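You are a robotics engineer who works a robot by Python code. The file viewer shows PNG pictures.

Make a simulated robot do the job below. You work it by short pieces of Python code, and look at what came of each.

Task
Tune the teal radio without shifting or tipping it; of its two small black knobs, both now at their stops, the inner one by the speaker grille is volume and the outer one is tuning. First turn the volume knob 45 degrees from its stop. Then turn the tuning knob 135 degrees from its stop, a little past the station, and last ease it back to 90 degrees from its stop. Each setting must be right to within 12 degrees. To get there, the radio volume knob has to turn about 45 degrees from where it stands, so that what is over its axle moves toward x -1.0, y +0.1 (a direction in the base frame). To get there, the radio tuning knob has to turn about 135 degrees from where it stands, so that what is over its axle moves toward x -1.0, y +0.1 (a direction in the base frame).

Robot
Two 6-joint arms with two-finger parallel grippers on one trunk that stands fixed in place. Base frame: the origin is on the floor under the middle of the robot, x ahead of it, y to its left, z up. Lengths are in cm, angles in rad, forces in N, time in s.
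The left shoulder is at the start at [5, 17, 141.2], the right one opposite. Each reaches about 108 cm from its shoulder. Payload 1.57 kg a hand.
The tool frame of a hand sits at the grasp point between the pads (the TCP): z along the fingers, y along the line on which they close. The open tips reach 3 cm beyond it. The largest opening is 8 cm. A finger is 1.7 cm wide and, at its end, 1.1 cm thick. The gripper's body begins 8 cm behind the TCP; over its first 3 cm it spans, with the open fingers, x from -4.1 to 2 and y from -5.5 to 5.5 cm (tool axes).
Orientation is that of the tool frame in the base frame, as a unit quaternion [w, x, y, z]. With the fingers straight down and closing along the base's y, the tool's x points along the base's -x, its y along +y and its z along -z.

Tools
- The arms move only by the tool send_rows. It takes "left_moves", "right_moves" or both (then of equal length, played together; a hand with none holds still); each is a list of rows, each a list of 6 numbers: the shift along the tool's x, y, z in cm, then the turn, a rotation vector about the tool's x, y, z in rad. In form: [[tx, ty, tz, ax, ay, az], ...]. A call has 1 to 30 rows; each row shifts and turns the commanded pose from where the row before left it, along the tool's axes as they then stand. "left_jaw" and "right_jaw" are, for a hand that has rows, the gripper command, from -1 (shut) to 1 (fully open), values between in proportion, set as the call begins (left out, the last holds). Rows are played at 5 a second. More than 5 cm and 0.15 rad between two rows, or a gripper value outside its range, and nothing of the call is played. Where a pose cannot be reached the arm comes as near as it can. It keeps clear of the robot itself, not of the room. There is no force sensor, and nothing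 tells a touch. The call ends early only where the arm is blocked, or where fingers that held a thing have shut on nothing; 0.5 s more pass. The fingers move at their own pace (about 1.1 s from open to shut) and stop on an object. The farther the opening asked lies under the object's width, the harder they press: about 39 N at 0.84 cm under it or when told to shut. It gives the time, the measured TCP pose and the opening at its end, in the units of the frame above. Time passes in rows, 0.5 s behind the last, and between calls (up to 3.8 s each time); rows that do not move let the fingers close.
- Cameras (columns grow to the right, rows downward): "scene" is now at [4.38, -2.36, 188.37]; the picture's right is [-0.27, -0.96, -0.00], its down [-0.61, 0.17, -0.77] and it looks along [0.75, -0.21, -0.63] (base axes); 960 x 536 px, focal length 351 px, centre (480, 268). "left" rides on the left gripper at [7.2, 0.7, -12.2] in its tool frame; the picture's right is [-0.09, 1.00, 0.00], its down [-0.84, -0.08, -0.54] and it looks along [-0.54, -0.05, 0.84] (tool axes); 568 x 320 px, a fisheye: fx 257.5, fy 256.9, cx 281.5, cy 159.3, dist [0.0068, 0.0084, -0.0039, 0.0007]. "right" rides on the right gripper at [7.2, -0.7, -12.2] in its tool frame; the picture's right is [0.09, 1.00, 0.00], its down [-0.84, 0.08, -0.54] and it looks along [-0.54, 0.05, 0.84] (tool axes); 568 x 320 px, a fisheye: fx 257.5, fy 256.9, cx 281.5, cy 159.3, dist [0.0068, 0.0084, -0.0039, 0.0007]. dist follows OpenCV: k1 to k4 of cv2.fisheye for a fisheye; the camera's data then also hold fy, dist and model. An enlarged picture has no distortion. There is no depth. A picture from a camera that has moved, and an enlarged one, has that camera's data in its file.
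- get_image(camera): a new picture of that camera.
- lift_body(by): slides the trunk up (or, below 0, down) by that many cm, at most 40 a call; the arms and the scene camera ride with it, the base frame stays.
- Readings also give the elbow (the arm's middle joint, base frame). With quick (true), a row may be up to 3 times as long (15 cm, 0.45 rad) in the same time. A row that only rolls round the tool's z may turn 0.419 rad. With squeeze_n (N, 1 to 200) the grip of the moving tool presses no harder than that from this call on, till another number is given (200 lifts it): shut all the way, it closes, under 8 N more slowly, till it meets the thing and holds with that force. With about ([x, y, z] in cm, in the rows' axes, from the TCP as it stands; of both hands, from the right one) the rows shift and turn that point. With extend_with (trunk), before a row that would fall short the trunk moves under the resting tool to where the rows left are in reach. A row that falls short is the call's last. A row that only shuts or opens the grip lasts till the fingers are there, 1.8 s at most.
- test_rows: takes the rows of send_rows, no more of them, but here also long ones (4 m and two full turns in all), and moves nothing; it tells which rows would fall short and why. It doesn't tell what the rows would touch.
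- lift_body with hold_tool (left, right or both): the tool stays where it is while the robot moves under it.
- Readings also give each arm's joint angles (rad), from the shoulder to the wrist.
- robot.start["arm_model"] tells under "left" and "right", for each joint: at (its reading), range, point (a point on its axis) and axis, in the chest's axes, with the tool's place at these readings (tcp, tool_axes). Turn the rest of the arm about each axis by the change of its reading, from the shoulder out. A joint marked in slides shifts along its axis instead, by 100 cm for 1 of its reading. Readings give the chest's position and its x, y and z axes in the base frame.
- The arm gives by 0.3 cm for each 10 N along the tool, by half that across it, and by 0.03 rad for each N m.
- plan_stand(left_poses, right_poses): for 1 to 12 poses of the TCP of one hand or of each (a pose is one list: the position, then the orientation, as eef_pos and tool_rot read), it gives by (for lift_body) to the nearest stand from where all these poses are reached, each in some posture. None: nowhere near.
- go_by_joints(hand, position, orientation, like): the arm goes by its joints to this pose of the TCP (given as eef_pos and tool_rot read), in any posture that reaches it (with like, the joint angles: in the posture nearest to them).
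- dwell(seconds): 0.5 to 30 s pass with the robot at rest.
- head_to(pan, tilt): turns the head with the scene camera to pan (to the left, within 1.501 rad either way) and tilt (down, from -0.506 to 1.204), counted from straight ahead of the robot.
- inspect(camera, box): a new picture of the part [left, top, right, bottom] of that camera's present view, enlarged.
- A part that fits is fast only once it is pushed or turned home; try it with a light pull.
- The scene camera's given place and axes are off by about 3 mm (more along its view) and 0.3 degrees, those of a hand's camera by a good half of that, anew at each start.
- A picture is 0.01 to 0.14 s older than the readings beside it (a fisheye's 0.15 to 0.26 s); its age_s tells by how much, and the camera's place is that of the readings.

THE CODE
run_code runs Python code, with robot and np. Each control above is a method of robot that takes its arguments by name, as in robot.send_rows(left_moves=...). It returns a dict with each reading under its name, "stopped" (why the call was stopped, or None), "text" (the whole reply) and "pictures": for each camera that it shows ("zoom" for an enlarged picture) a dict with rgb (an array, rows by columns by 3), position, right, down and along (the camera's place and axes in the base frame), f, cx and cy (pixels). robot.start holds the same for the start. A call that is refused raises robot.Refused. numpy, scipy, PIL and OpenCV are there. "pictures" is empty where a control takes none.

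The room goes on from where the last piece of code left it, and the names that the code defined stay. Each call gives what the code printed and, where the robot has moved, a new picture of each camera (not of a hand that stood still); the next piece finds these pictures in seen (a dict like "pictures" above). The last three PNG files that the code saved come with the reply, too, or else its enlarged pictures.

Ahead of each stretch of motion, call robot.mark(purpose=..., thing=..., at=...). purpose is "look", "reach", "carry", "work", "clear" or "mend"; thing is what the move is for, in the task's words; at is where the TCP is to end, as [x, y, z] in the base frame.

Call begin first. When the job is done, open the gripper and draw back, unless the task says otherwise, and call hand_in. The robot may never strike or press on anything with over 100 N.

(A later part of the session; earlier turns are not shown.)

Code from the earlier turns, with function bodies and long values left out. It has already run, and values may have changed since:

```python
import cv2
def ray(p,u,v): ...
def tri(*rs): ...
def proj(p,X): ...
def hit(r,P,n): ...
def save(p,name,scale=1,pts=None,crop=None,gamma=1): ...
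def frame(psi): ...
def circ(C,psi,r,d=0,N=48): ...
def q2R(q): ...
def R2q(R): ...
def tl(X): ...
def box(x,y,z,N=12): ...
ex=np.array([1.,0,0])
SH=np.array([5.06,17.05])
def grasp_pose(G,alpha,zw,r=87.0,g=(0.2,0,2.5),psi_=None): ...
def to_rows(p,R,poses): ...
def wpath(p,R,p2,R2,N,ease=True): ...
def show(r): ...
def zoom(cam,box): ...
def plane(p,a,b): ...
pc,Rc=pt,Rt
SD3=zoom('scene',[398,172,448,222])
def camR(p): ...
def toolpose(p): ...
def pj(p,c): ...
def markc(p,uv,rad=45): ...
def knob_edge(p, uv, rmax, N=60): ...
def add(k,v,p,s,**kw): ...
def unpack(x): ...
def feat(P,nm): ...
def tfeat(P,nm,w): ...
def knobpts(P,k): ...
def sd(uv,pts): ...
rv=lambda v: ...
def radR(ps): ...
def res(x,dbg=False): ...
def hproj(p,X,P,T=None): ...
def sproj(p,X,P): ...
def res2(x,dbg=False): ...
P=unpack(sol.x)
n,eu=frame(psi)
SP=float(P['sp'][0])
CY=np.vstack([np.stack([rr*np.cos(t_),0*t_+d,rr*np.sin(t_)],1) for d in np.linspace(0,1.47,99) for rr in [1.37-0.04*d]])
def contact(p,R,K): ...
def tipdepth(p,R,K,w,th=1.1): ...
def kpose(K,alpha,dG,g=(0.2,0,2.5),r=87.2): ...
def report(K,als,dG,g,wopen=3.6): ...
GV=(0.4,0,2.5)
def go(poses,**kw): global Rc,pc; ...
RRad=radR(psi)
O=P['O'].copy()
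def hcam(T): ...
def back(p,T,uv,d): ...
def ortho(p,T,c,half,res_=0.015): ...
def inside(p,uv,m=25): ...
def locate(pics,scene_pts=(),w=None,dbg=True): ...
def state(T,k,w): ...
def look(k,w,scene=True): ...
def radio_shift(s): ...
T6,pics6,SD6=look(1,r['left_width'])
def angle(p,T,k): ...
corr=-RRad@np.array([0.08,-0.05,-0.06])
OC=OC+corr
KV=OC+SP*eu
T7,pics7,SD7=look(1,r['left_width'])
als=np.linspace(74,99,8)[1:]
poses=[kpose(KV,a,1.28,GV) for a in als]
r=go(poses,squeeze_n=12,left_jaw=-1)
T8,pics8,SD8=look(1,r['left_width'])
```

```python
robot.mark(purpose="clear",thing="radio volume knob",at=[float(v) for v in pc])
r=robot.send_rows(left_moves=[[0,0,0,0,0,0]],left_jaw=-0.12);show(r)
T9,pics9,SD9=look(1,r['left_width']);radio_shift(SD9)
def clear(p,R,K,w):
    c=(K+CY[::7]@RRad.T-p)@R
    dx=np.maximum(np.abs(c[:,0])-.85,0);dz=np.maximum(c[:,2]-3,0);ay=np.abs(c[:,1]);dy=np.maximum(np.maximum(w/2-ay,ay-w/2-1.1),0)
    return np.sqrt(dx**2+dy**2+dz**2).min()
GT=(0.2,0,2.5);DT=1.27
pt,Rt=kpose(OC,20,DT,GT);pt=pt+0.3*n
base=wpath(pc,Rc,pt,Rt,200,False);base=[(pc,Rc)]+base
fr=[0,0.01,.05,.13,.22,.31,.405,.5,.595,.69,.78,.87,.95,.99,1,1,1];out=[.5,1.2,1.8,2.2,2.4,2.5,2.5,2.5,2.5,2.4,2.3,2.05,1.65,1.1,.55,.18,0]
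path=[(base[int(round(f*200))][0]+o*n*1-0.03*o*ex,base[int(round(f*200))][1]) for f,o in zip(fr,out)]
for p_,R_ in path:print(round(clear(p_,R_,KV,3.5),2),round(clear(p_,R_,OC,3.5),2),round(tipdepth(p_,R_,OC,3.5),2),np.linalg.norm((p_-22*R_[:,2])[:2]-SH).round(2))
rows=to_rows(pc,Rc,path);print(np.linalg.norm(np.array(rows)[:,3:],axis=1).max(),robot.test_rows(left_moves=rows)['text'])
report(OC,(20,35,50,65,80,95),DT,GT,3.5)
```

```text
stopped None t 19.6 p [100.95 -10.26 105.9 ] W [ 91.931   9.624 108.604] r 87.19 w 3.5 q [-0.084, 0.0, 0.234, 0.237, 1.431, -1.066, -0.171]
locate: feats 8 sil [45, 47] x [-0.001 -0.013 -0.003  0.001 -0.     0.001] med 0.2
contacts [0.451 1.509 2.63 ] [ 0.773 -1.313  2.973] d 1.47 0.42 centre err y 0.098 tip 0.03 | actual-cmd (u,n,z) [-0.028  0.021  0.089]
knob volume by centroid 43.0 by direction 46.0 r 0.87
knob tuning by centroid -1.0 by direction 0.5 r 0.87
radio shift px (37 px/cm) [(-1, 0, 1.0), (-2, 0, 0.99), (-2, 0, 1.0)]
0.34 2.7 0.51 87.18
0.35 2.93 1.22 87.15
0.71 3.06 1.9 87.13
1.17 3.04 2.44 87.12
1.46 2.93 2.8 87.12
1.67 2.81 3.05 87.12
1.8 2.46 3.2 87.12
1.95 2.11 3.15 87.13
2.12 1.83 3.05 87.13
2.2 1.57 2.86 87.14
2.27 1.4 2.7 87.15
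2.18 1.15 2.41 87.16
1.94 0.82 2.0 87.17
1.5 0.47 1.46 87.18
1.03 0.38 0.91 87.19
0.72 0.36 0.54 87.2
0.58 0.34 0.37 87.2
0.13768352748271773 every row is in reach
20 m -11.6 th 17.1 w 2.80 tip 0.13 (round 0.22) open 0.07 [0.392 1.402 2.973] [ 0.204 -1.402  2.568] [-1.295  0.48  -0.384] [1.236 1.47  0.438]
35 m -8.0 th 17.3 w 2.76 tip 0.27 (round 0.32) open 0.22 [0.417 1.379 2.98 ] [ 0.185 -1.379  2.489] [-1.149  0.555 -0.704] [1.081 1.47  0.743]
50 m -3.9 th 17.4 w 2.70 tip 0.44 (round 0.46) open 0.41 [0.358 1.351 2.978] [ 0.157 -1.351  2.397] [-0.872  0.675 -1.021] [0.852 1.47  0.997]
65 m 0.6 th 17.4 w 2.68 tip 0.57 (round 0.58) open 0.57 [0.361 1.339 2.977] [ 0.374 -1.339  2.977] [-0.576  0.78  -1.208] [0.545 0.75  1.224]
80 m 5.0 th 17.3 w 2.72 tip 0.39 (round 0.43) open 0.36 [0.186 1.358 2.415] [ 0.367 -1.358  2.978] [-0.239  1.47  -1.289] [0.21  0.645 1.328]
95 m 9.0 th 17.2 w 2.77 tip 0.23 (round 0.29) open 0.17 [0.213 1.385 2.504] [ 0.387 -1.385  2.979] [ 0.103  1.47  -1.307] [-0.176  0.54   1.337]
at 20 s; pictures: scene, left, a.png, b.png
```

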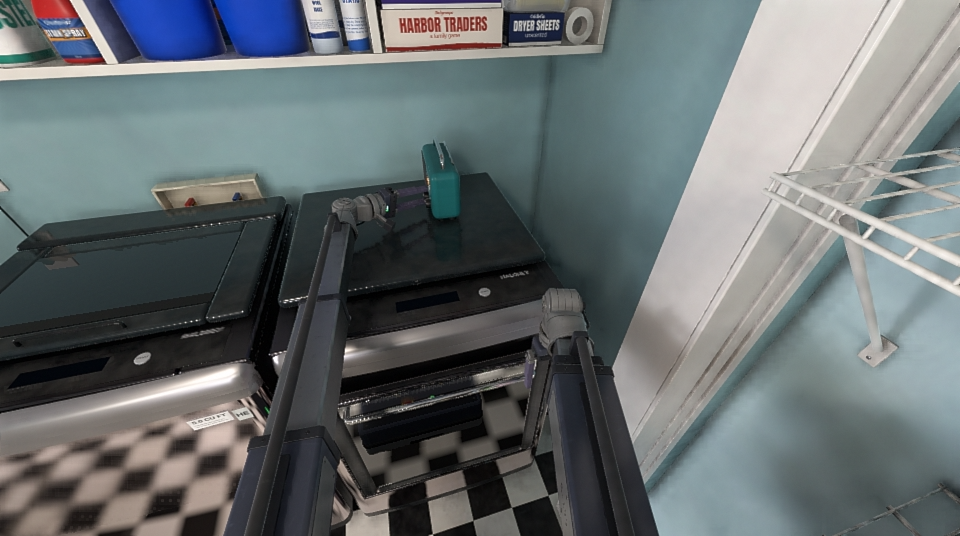

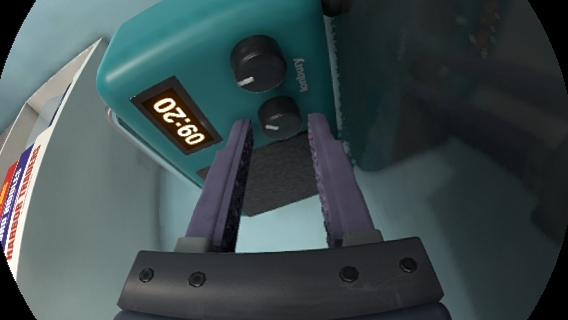

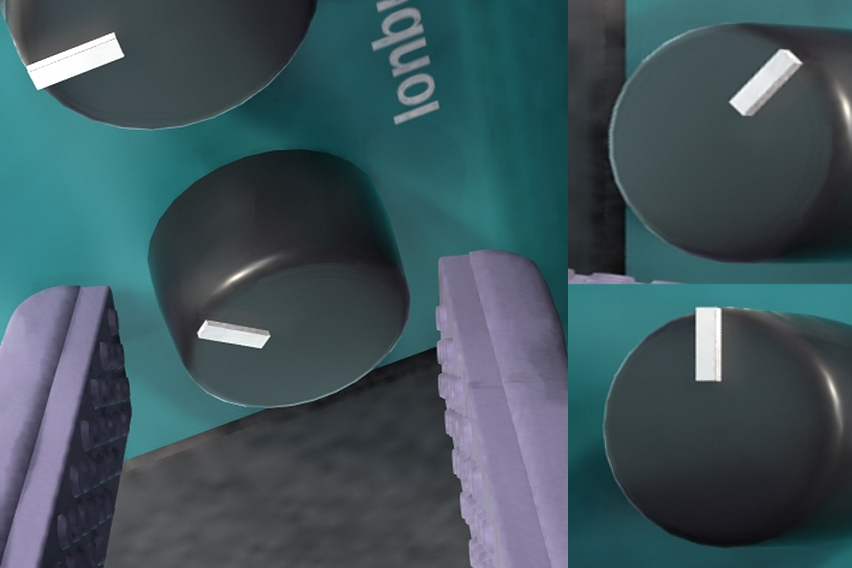

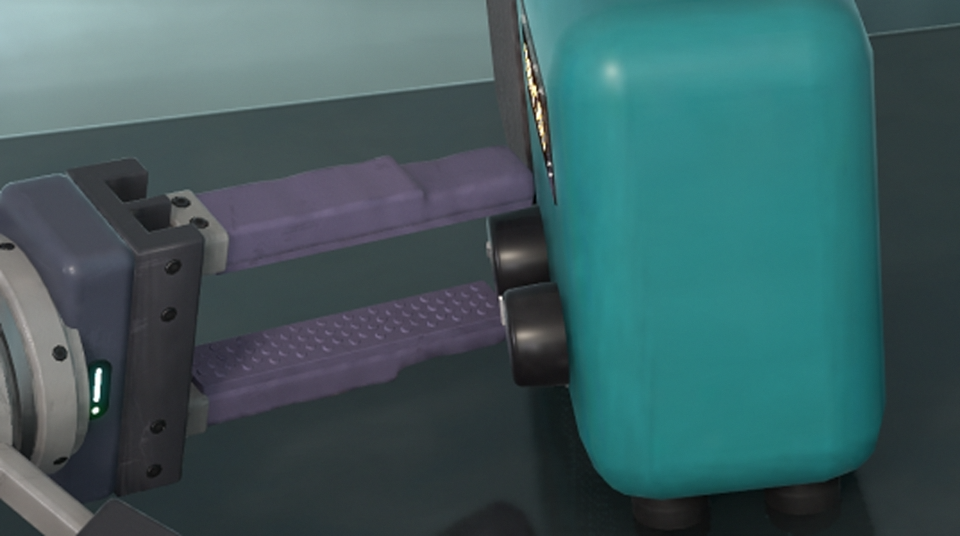

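```python
robot.mark(purpose="reach",thing="radio tuning knob",at=[float(v) for v in path[-1][0]])
r=go(path)
T10,pics10,SD10=look(0,r['left_width']);radio_shift(SD10)
```

```text
stopped None t 23.3 p [ 96.38  -9.53 105.54] W [ 92.041  11.82  108.6  ] r 87.14 w 3.5 q [-0.059, 0.0, 0.234, 0.237, 1.428, -1.311, 1.26]
cmd [ 96.471  -9.593 105.472] rot err [-0.001  0.002 -0.   ]
locate: feats 8 sil [50, 33, 33] x [ 0.01   0.069 -0.034  0.001  0.    -0.001] med 0.17
contacts [0.323 1.3   2.974] [ 0.538 -1.35   2.977] d 0.99 1.47 centre err y -0.025 tip 0.54 | actual-cmd (u,n,z) [-0.093  0.175  0.037]
knob volume by centroid 43.2 by direction 44.4 r 0.87
knob tuning by centroid -1.5 by direction 0.4 r 0.87
radio shift px (37 px/cm) [(-1, 0, 1.0), (-1, 0, 0.99), (-1, 0, 0.99)]
at 23 s; pictures: scene, left, a.png, b.png
```

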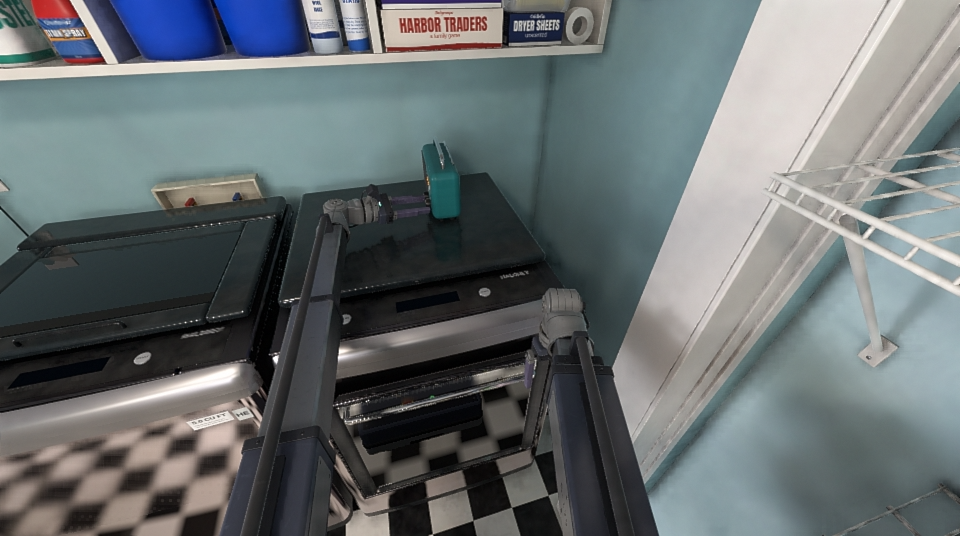

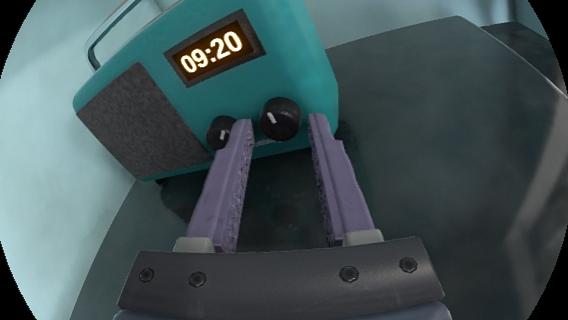

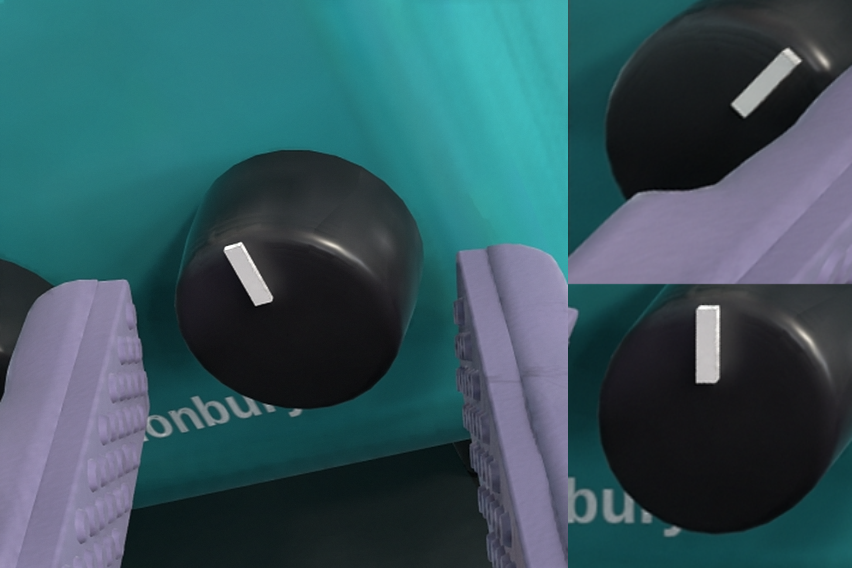

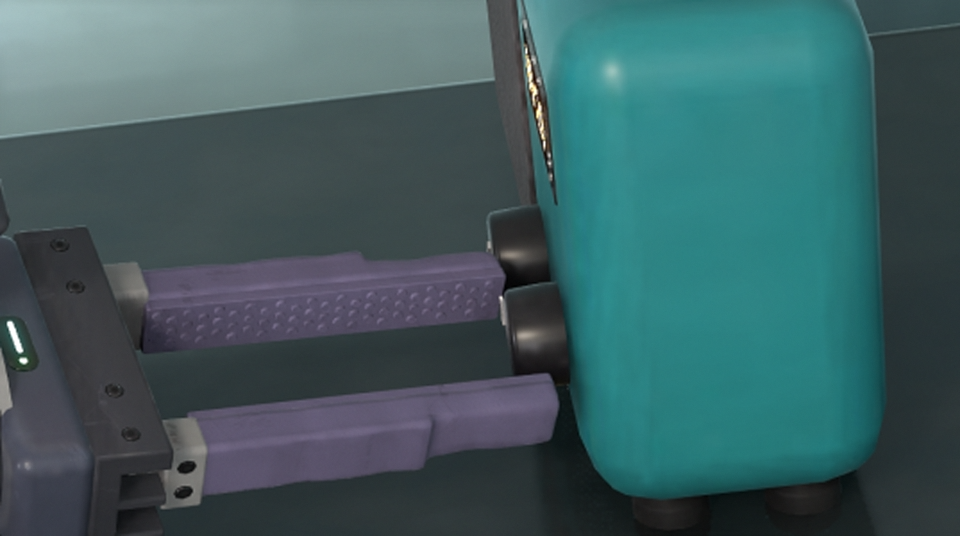

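```python
OC=OC-RRad@np.array([-0.08,0.15,0.04]);KV=OC+SP*eu
pt,Rt=kpose(OC,20,DT,GT)
robot.mark(purpose="reach",thing="radio tuning knob",at=[float(v) for v in pt])
r=go(wpath(pc,Rc,pt,Rt,2))
T11,pics11,SD11=look(0,r['left_width']);radio_shift(SD11)
a,b,_,_=contact(*T11,O)
if abs(a[1]+b[1])/2<0.07 and b[2]<2.75:
    r=robot.send_rows(left_moves=[[0,0,0,0,0,0]],left_jaw=-1,squeeze_n=8);show(r)
    T12,pics12,SD12=look(0,r['left_width']);radio_shift(SD12)
```

```text
stopped None t 23.9 p [ 96.52 -10.08 105.52] W [ 92.109  11.254 108.583] r 87.24 w 3.51 q [-0.066, 0.0, 0.236, 0.237, 1.426, -1.306, 1.262]
cmd [ 96.513 -10.05  105.435] rot err [-0.001  0.003  0.003]
locate: feats 8 sil [53, 28, 31] x [-0.045  0.124 -0.046  0.    -0.001  0.002] med 0.16
contacts [0.379 1.46  2.975] [ 0.214 -1.348  2.546] d 0.46499999999999997 1.47 centre err y 0.056 tip 0.06 | actual-cmd (u,n,z) [ 0.071 -0.003 -0.001]
knob volume by centroid 43.1 by direction 44.5 r 0.88
knob tuning by centroid -1.5 by direction 0.4 r 0.87
radio shift px (37 px/cm) [(-1, 0, 1.0), (-1, 0, 0.99), (-1, 0, 1.0)]
stopped None t 24.9 p [ 96.42 -10.15 105.53] W [ 91.976  11.169 108.657] r 87.12 w 2.81 q [-0.066, 0.0, 0.234, 0.237, 1.424, -1.302, 1.264]
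locate: feats 8 sil [48, 38, 37] x [ 0.164 -0.024 -0.009 -0.     0.     0.002] med 0.19
contacts [0.443 1.455 2.98 ] [ 0.197 -1.406  2.348] d 0.24 1.47 centre err y 0.025 tip -0.08 | actual-cmd (u,n,z) [ 0.061 -0.21  -0.03 ]
knob volume by centroid 43.2 by direction 44.3 r 0.88
knob tuning by centroid -1.3 by direction 1.0 r 0.88
radio shift px (37 px/cm) [(-1, 0, 1.0), (-1, 0, 0.99), (-1, 0, 1.0)]
at 25 s; pictures: scene, left, a.png, b.png
```

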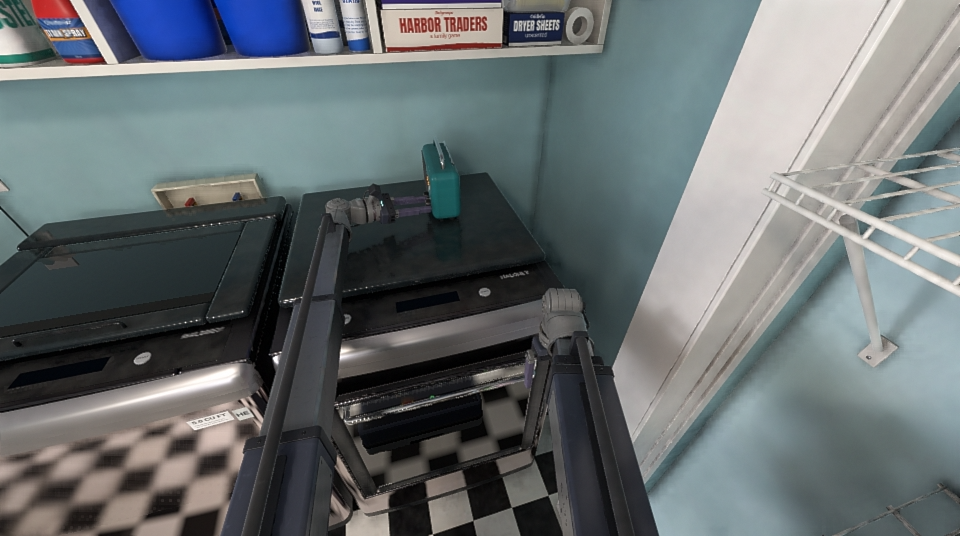

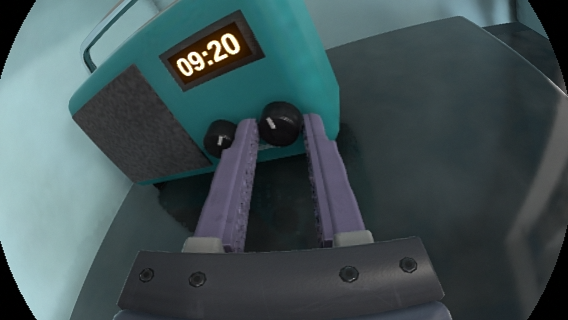

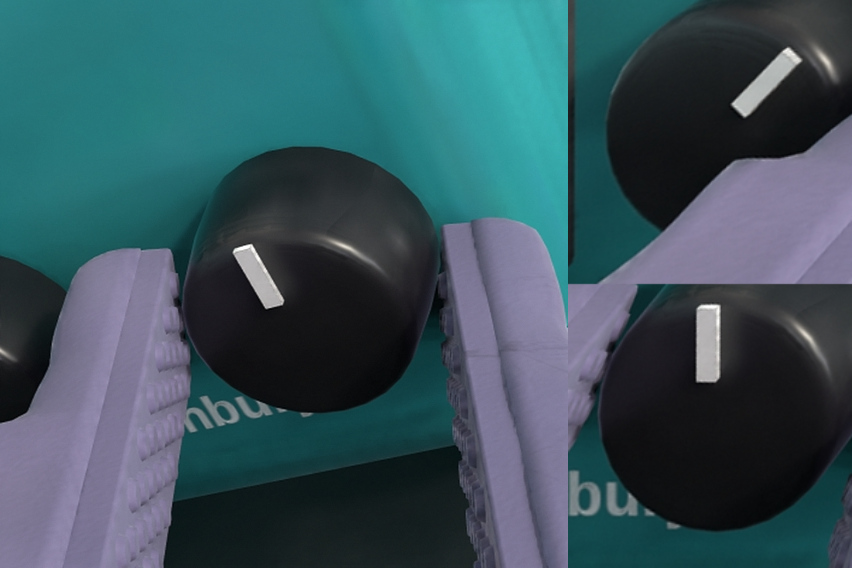

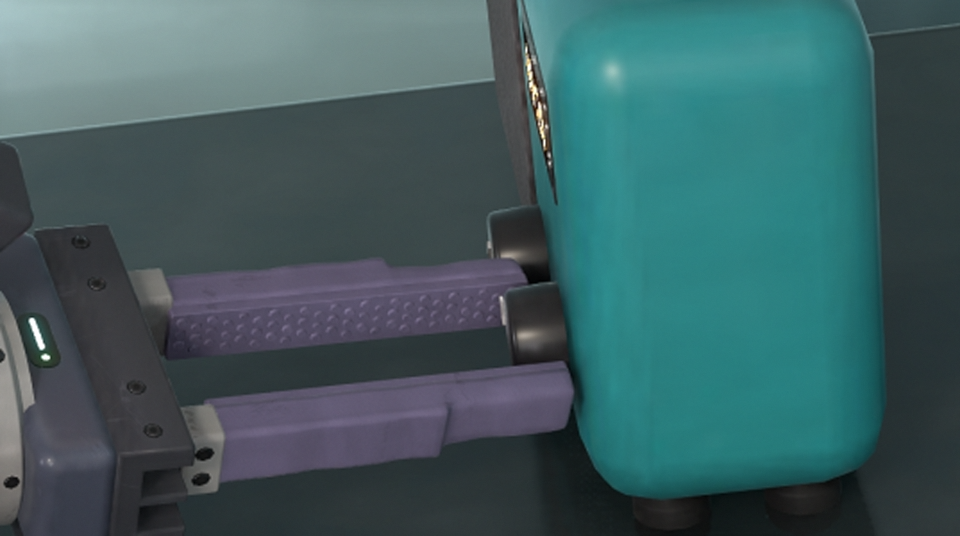

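```python
corr=RRad@np.array([-0.04,0.12,-0.04])
s_=np.linspace(0,1,16)[1:];s_=0.6*s_+0.4*(3*s_**2-2*s_**3)
poses=[kpose(OC+corr*s,20+74*s,DT,GT) for s in s_]
robot.mark(purpose="work",thing="radio tuning knob",at=[float(v) for v in poses[-1][0]])
r=go(poses);OC=OC+corr;KV=OC+SP*eu
T13,pics13,SD13=look(0,r['left_width']);radio_shift(SD13)
```

```text
stopped None t 28.2 p [ 96.71 -10.01 106.  ] W [ 92.165  11.337 108.764] r 87.29 w 2.73 q [-0.065, 0.0, 0.234, 0.237, 1.442, -1.297, -0.07]
cmd [ 96.667  -9.926 105.662] rot err [ 0.006  0.002 -0.005]
locate: feats 6 sil [53, 51, 32] x [-0.106 -0.004 -0.138  0.005 -0.004 -0.027] med 0.21
contacts [0.212 1.391 2.439] [ 0.432 -1.371  2.979] d 1.47 0.525 centre err y 0.010 tip 0.25 | actual-cmd (u,n,z) [ 0.031 -0.03  -0.037]
knob volume by centroid 41.5 by direction 45.6 r 0.88
knob tuning by centroid 80.9 by direction 81.5 r 0.85
radio shift px (37 px/cm) [(-2, -1, 1.0), (2, -3, 0.99), (2, -1, 0.99)]
at 28 s; pictures: scene, left, a.png, b.png
```

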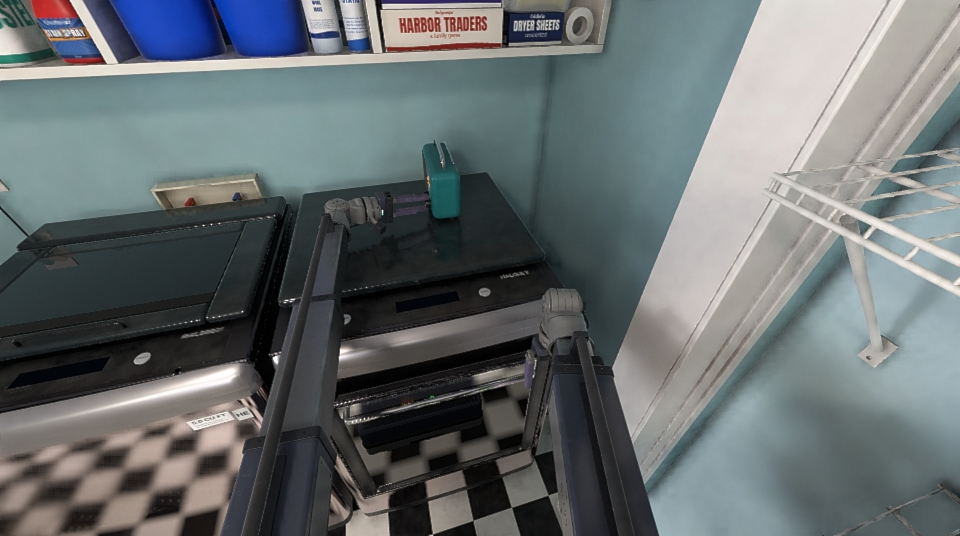

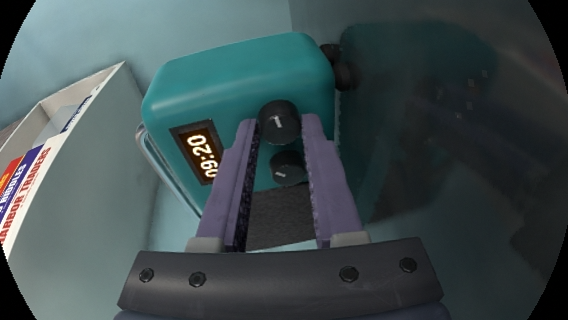

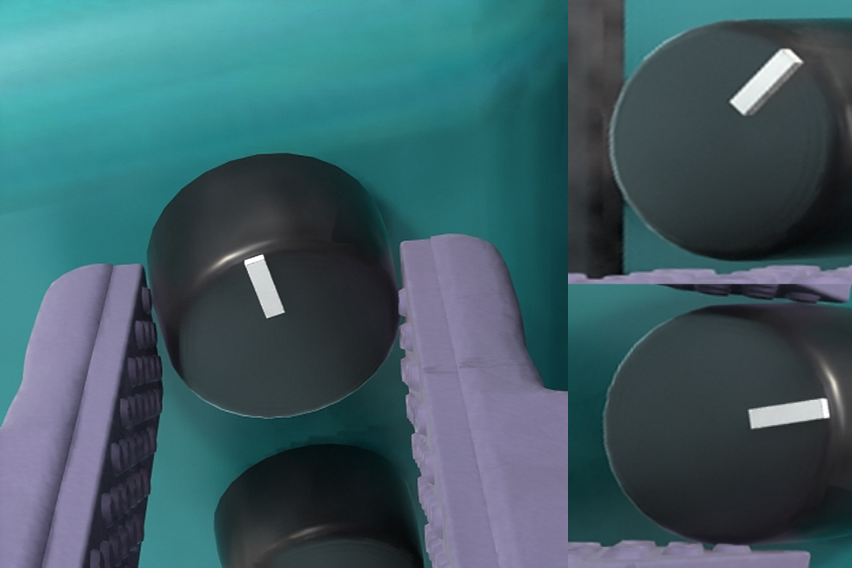

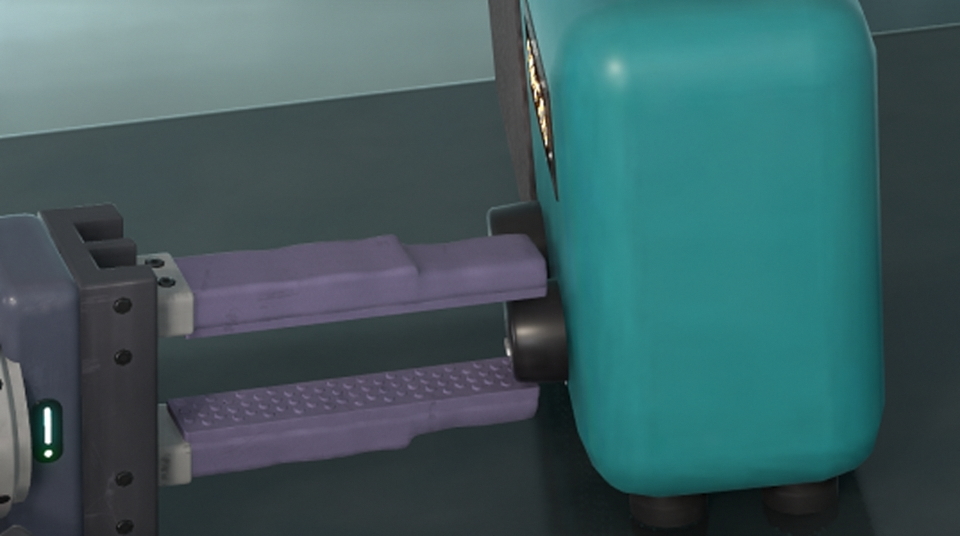

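```python
robot.mark(purpose="clear",thing="radio tuning knob",at=[float(v) for v in pc])
r=robot.send_rows(left_moves=[[0,0,0,0,0,0]],left_jaw=-0.12);show(r)
T14,pics14,SD14=look(0,r['left_width']);radio_shift(SD14)
```

```text
stopped None t 29.6 p [ 96.74  -9.93 105.73] W [ 92.129  11.396 108.545] r 87.25 w 3.8 q [-0.065, 0.0, 0.234, 0.237, 1.435, -1.297, -0.07]
locate: feats 2 sil [58, 51, 36] x [ 0.038 -0.103  0.064  0.    -0.001  0.002] med 0.2
contacts [0.161 1.371 2.452] [ 0.372 -1.411  2.98 ] d 1.47 0.48 centre err y -0.020 tip 0.09 | actual-cmd (u,n,z) [-0.015 -0.061 -0.024]
knob volume by centroid 41.6 by direction 45.0 r 0.87
knob tuning by centroid 91.1 by direction 90.5 r 0.86
radio shift px (37 px/cm) [(-3, 0, 1.0), (-4, 0, 0.99), (-3, 1, 0.99)]
at 30 s; pictures: scene, left, a.png, b.png
```

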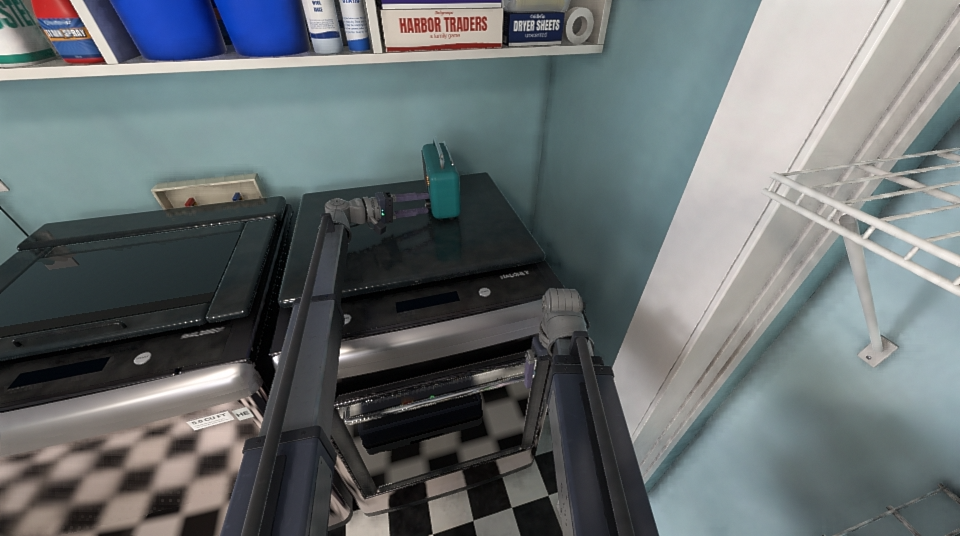

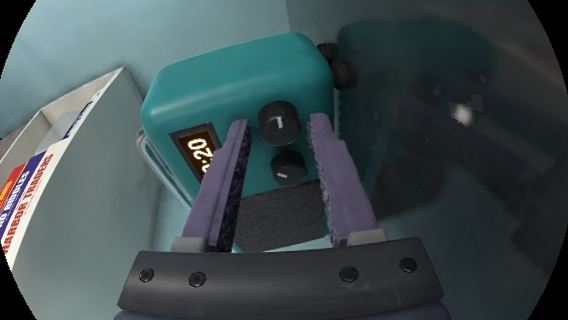

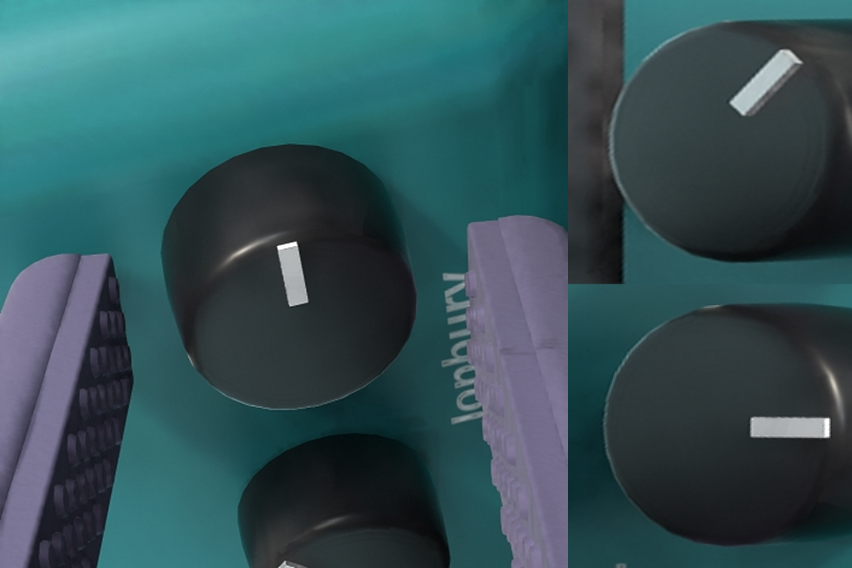

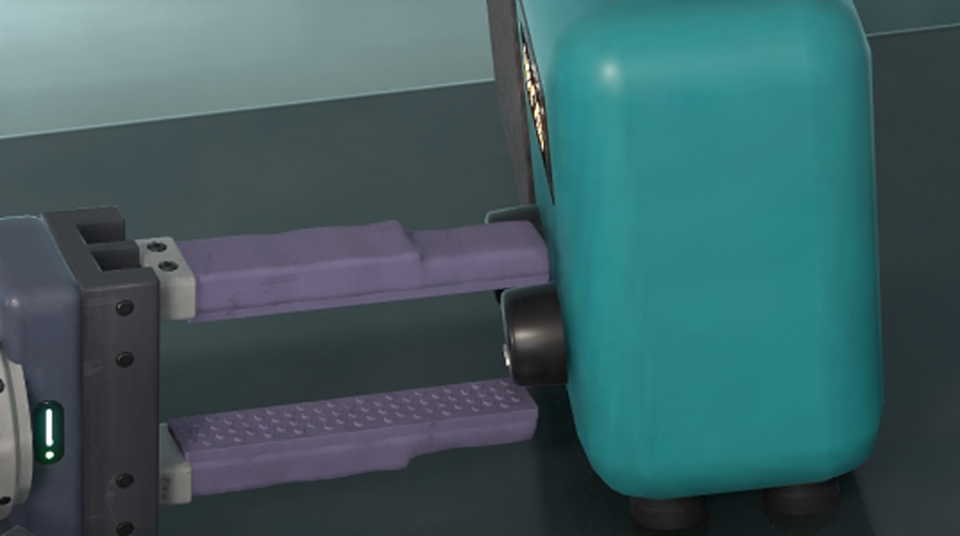

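```python
corr=RRad@np.array([0.0,0.08,0.02])
s_=np.linspace(0,1,12)[1:];s_=0.5*s_+0.5*(3*s_**2-2*s_**3)
poses=[kpose(OC+corr*s,94-64*s,DT,GT) for s in s_]
print([(round(clear(*q,KV,3.8),2),round(clear(*q,OC,3.8),2)) for q in poses])
robot.mark(purpose="reach",thing="radio tuning knob",at=[float(v) for v in poses[-1][0]])
r=go(poses);OC=OC+corr;KV=OC+SP*eu
T15,pics15,SD15=look(0,r['left_width']);radio_shift(SD15)
a,b,_,_=contact(*T15,O)
if abs(a[1]+b[1])/2<0.07 and b[2]<2.75:
    r=robot.send_rows(left_moves=[[0,0,0,0,0,0]],left_jaw=-1,squeeze_n=8);show(r)
    T16,pics16,SD16=look(0,r['left_width']);radio_shift(SD16)
```

```text
[(np.float64(2.68), np.float64(0.51)), (np.float64(2.52), np.float64(0.52)), (np.float64(2.3), np.float64(0.54)), (np.float64(2.06), np.float64(0.55)), (np.float64(1.81), np.float64(0.55)), (np.float64(1.54), np.float64(0.55)), (np.float64(1.21), np.float64(0.54)), (np.float64(0.88), np.float64(0.52)), (np.float64(0.63), np.float64(0.51)), (np.float64(0.47), np.float64(0.5)), (np.float64(0.39), np.float64(0.49))]
stopped None t 32.2 p [ 96.56  -9.81 105.56] W [ 92.082  11.505 108.663] r 87.2 w 3.48 q [-0.063, 0.0, 0.234, 0.237, 1.424, -1.3, 1.087]
cmd [ 96.537  -9.838 105.427] rot err [ 0.002  0.001 -0.001]
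locate: feats 9 sil [56, 22, 22] x [-0.069 -0.098 -0.063  0.004 -0.001  0.028] med 0.23
contacts [0.415 1.368 2.978] [ 0.241 -1.409  2.501] d 0.525 1.47 centre err y -0.021 tip 0.16 | actual-cmd (u,n,z) [-0.004 -0.007 -0.052]
knob volume by centroid 40.8 by direction 56.4 r 1.17
knob tuning by centroid 90.7 by direction 89.9 r 0.86
radio shift px (37 px/cm) [(-3, 0, 1.0), (-4, 0, 0.99), (-3, 1, 0.99)]
stopped None t 33.1 p [ 96.55  -9.84 105.57] W [ 92.018  11.469 108.637] r 87.14 w 2.77 q [-0.063, 0.0, 0.234, 0.237, 1.426, -1.3, 1.089]
locate: feats 9 sil [48, 30, 30] x [-0.055 -0.089 -0.056  0.003 -0.001  0.001] med 0.21
contacts [0.47  1.394 2.978] [ 0.235 -1.389  2.504] d 0.495 1.47 centre err y 0.002 tip 0.2 | actual-cmd (u,n,z) [ 0.004 -0.012 -0.034]
knob volume by centroid 43.0 by direction 46.2 r 0.95
knob tuning by centroid 90.6 by direction 89.5 r 0.86
radio shift px (37 px/cm) [(-3, 0, 1.0), (-4, 0, 0.99), (-3, 0, 0.99)]
at 33 s; pictures: scene, left, a.png, b.png
```

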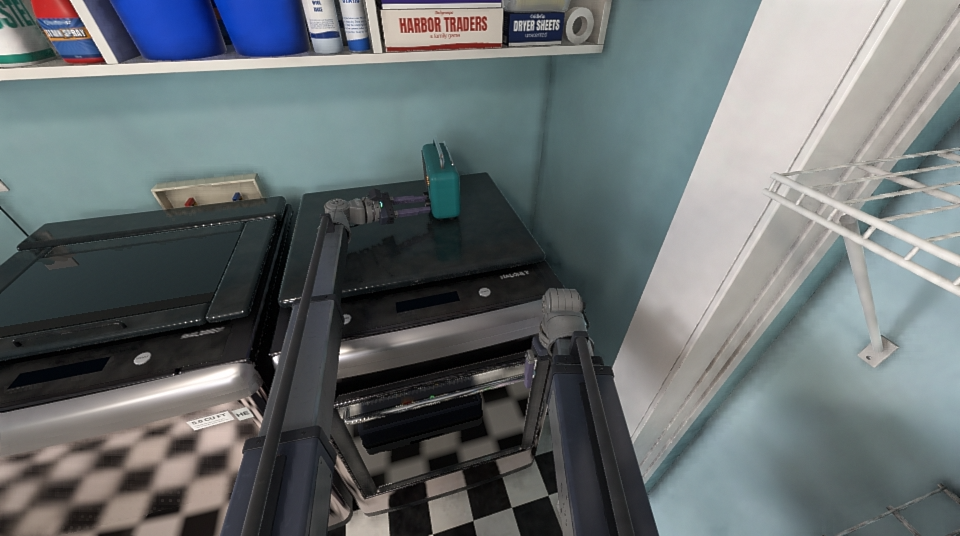

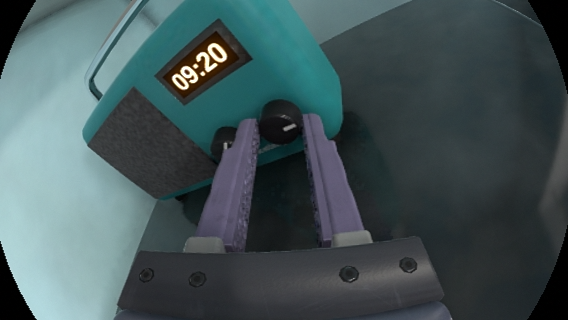

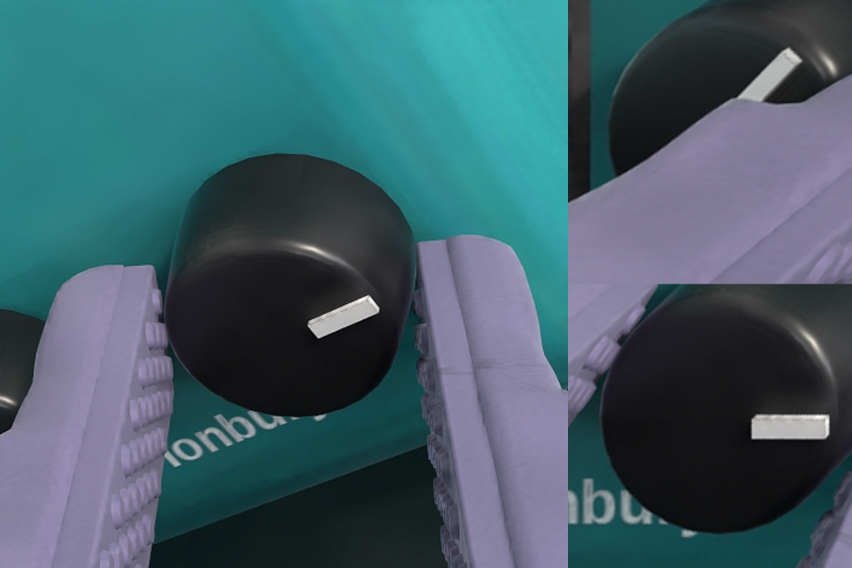

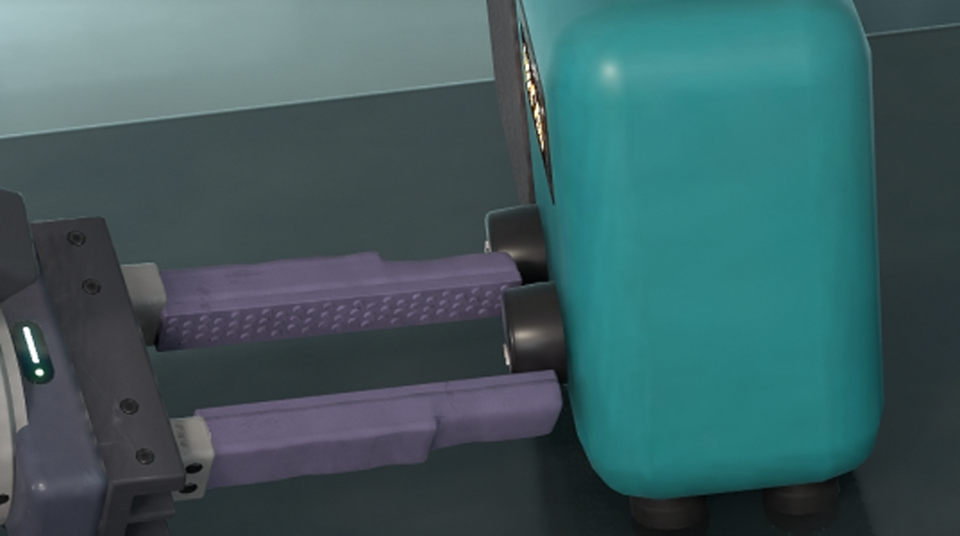

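```python
s_=np.linspace(0,1,11)[1:];s_=0.6*s_+0.4*(3*s_**2-2*s_**3)
poses=[kpose(OC,30+44*s,DT,GT) for s in s_]
robot.mark(purpose="work",thing="radio tuning knob",at=[float(v) for v in poses[-1][0]])
r=go(poses)
r=robot.dwell(seconds=1.0)
T17,pics17,SD17=look(0,r['left_width']);radio_shift(SD17)
```

```text
stopped None t 35.5 p [ 96.78  -9.72 105.74] W [ 92.006  11.553 108.683] r 87.12 w 2.65 q [-0.063, 0.0, 0.234, 0.236, 1.435, -1.293, 0.288]
cmd [ 96.676  -9.832 105.587] rot err [ 0.003 -0.008 -0.001]
locate: feats 10 sil [52, 34, 34] x [ 0.041 -0.026 -0.085  0.    -0.004  0.003] med 0.19
contacts [0.162 1.34  2.474] [ 0.33  -1.342  2.978] d 1.47 0.7949999999999999 centre err y -0.001 tip 0.56 | actual-cmd (u,n,z) [-0.065  0.089  0.004]
knob volume by centroid 42.0 by direction 45.4 r 0.87
knob tuning by centroid 131.3 by direction 128.7 r 0.86
radio shift px (37 px/cm) [(-2, 0, 1.0), (-3, 0, 0.99), (-3, 1, 0.99)]
at 36 s; pictures: scene, left, a.png, b.png
```

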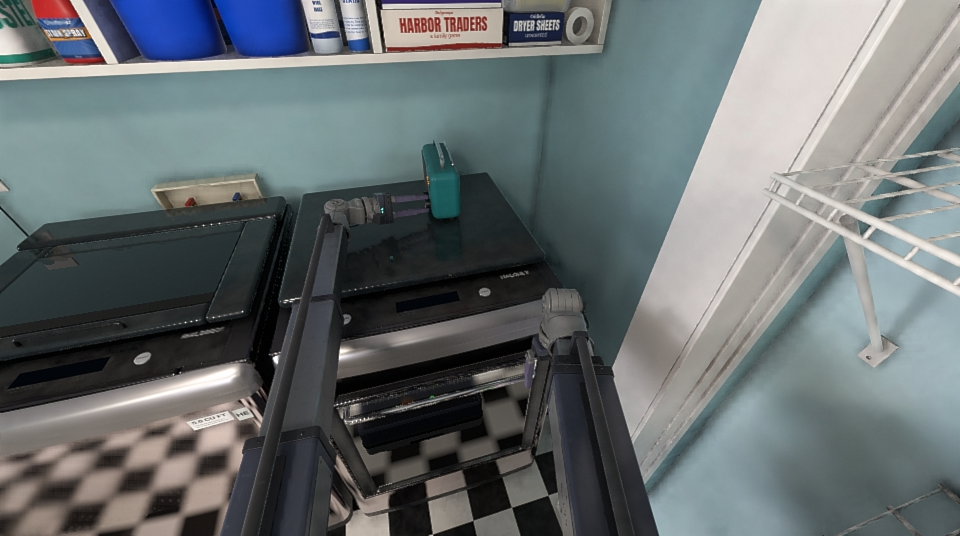

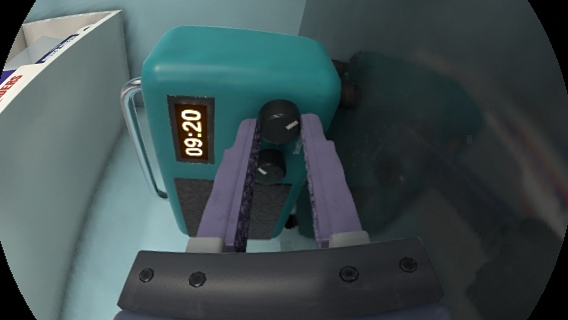

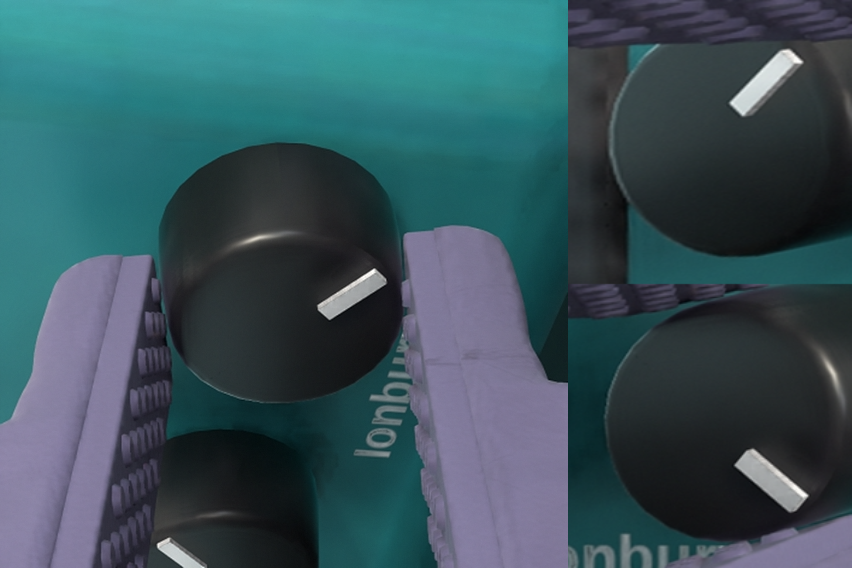

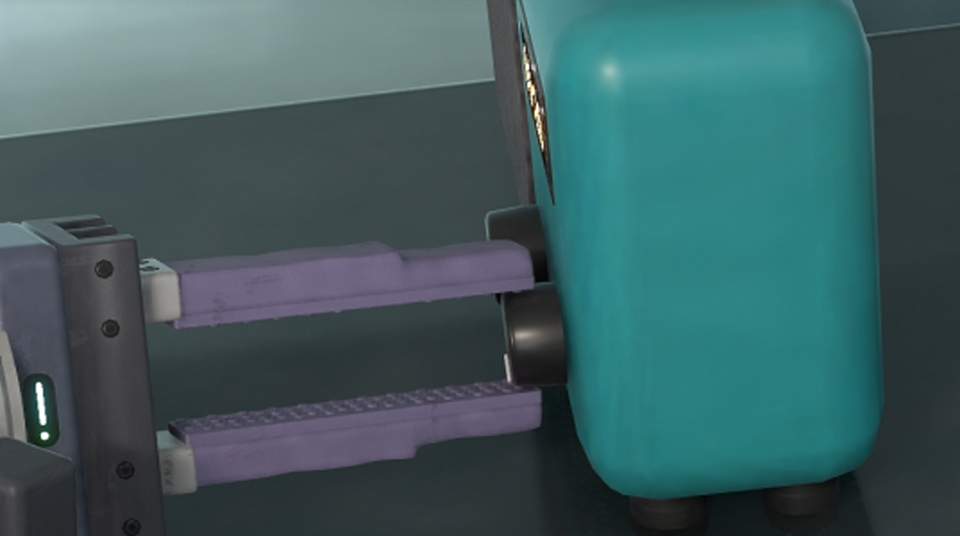

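```python
poses=[kpose(OC,a,DT,GT) for a in (76.5,78.5)]
robot.mark(purpose="work",thing="radio tuning knob",at=[float(v) for v in poses[-1][0]])
r=go(poses)
r=robot.dwell(seconds=1.0)
T18,pics18,SD18=look(0,r['left_width']);radio_shift(SD18)
```

```text
stopped None t 37.3 p [ 96.81  -9.74 105.77] W [ 92.269  11.591 108.662] r 87.38 w 2.68 q [-0.063, 0.0, 0.234, 0.237, 1.435, -1.299, 0.206]
cmd [ 96.679  -9.834 105.607] rot err [0.002 0.003 0.003]
locate: feats 10 sil [55, 43, 43] x [-0.041 -0.18  -0.163  0.001 -0.005  0.   ] med 0.16
contacts [0.183 1.36  2.468] [ 0.38  -1.342  2.97 ] d 1.47 0.72 centre err y 0.009 tip 0.47 | actual-cmd (u,n,z) [-0.032  0.058  0.009]
knob volume by centroid 41.9 by direction 45.2 r 0.88
knob tuning by centroid 136.3 by direction 134.7 r 0.86
radio shift px (37 px/cm) [(-3, 0, 1.0), (-4, 0, 0.99), (-4, 1, 0.99)]
at 38 s; pictures: scene, left, a.png, b.png
```

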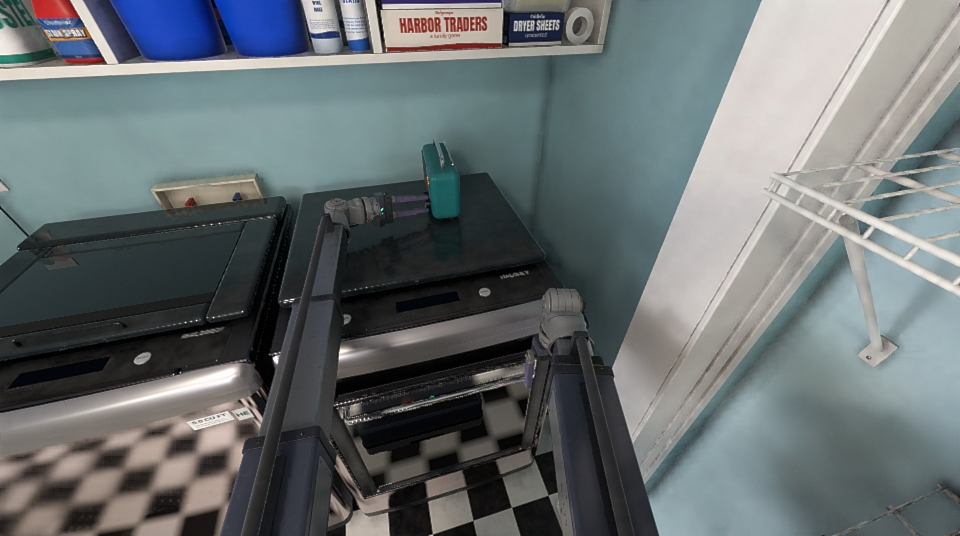

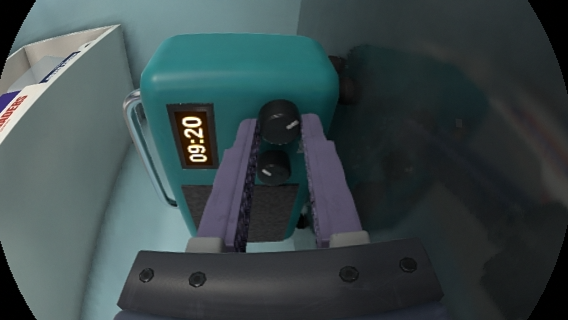

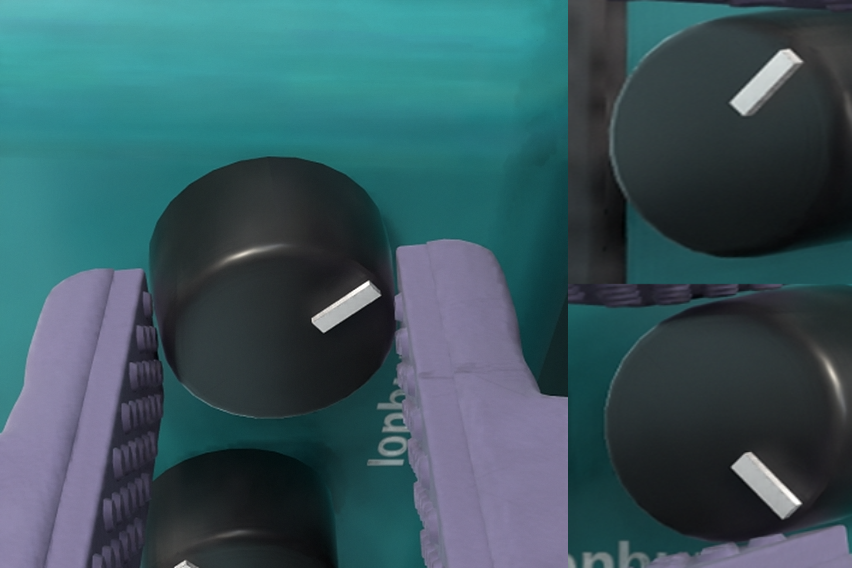

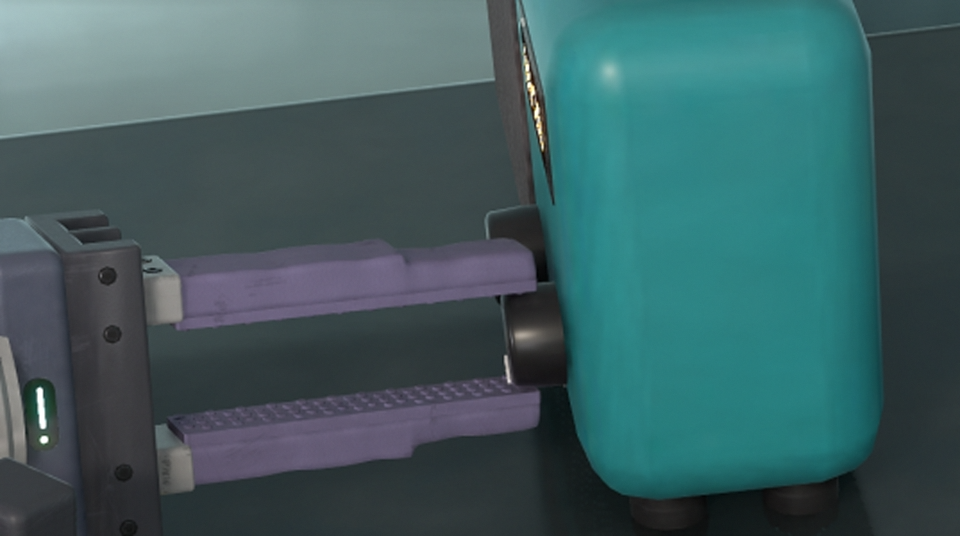

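```python
corr=RRad@np.array([0.0,-0.08,0.03])
s_=np.linspace(0,1,13)[1:];s_=0.6*s_+0.4*(3*s_**2-2*s_**3)
poses=[kpose(OC+corr*min(1,2*s),78.5-47*s,DT,GT) for s in s_]
robot.mark(purpose="work",thing="radio tuning knob",at=[float(v) for v in poses[-1][0]])
r=go(poses,squeeze_n=6.5,left_jaw=-1);OC=OC+corr;KV=OC+SP*eu
T19,pics19,SD19=look(0,r['left_width']);radio_shift(SD19)
```

```text
stopped None t 40.9 p [ 96.61  -9.85 105.42] W [ 92.125  11.472 108.465] r 87.24 w 2.74 q [-0.063, 0.0, 0.236, 0.237, 1.426, -1.307, 1.056]
cmd [ 96.538  -9.917 105.456] rot err [0.002 0.002 0.004]
locate: feats 8 sil [46, 26, 26] x [ 0.097 -0.104 -0.027  0.005 -0.002  0.027] med 0.23
contacts [0.437 1.384 2.98 ] [ 0.184 -1.383  2.491] d 0.525 1.47 centre err y 0.000 tip 0.24 | actual-cmd (u,n,z) [ 0.    -0.01   0.011]
knob volume by centroid 42.8 by direction 56.0 r 1.14
knob tuning by centroid 89.2 by direction 87.6 r 0.86
radio shift px (37 px/cm) [(-3, 0, 1.0), (-4, 0, 0.99), (-4, 1, 1.0)]
at 41 s; pictures: scene, left, a.png, b.png
```

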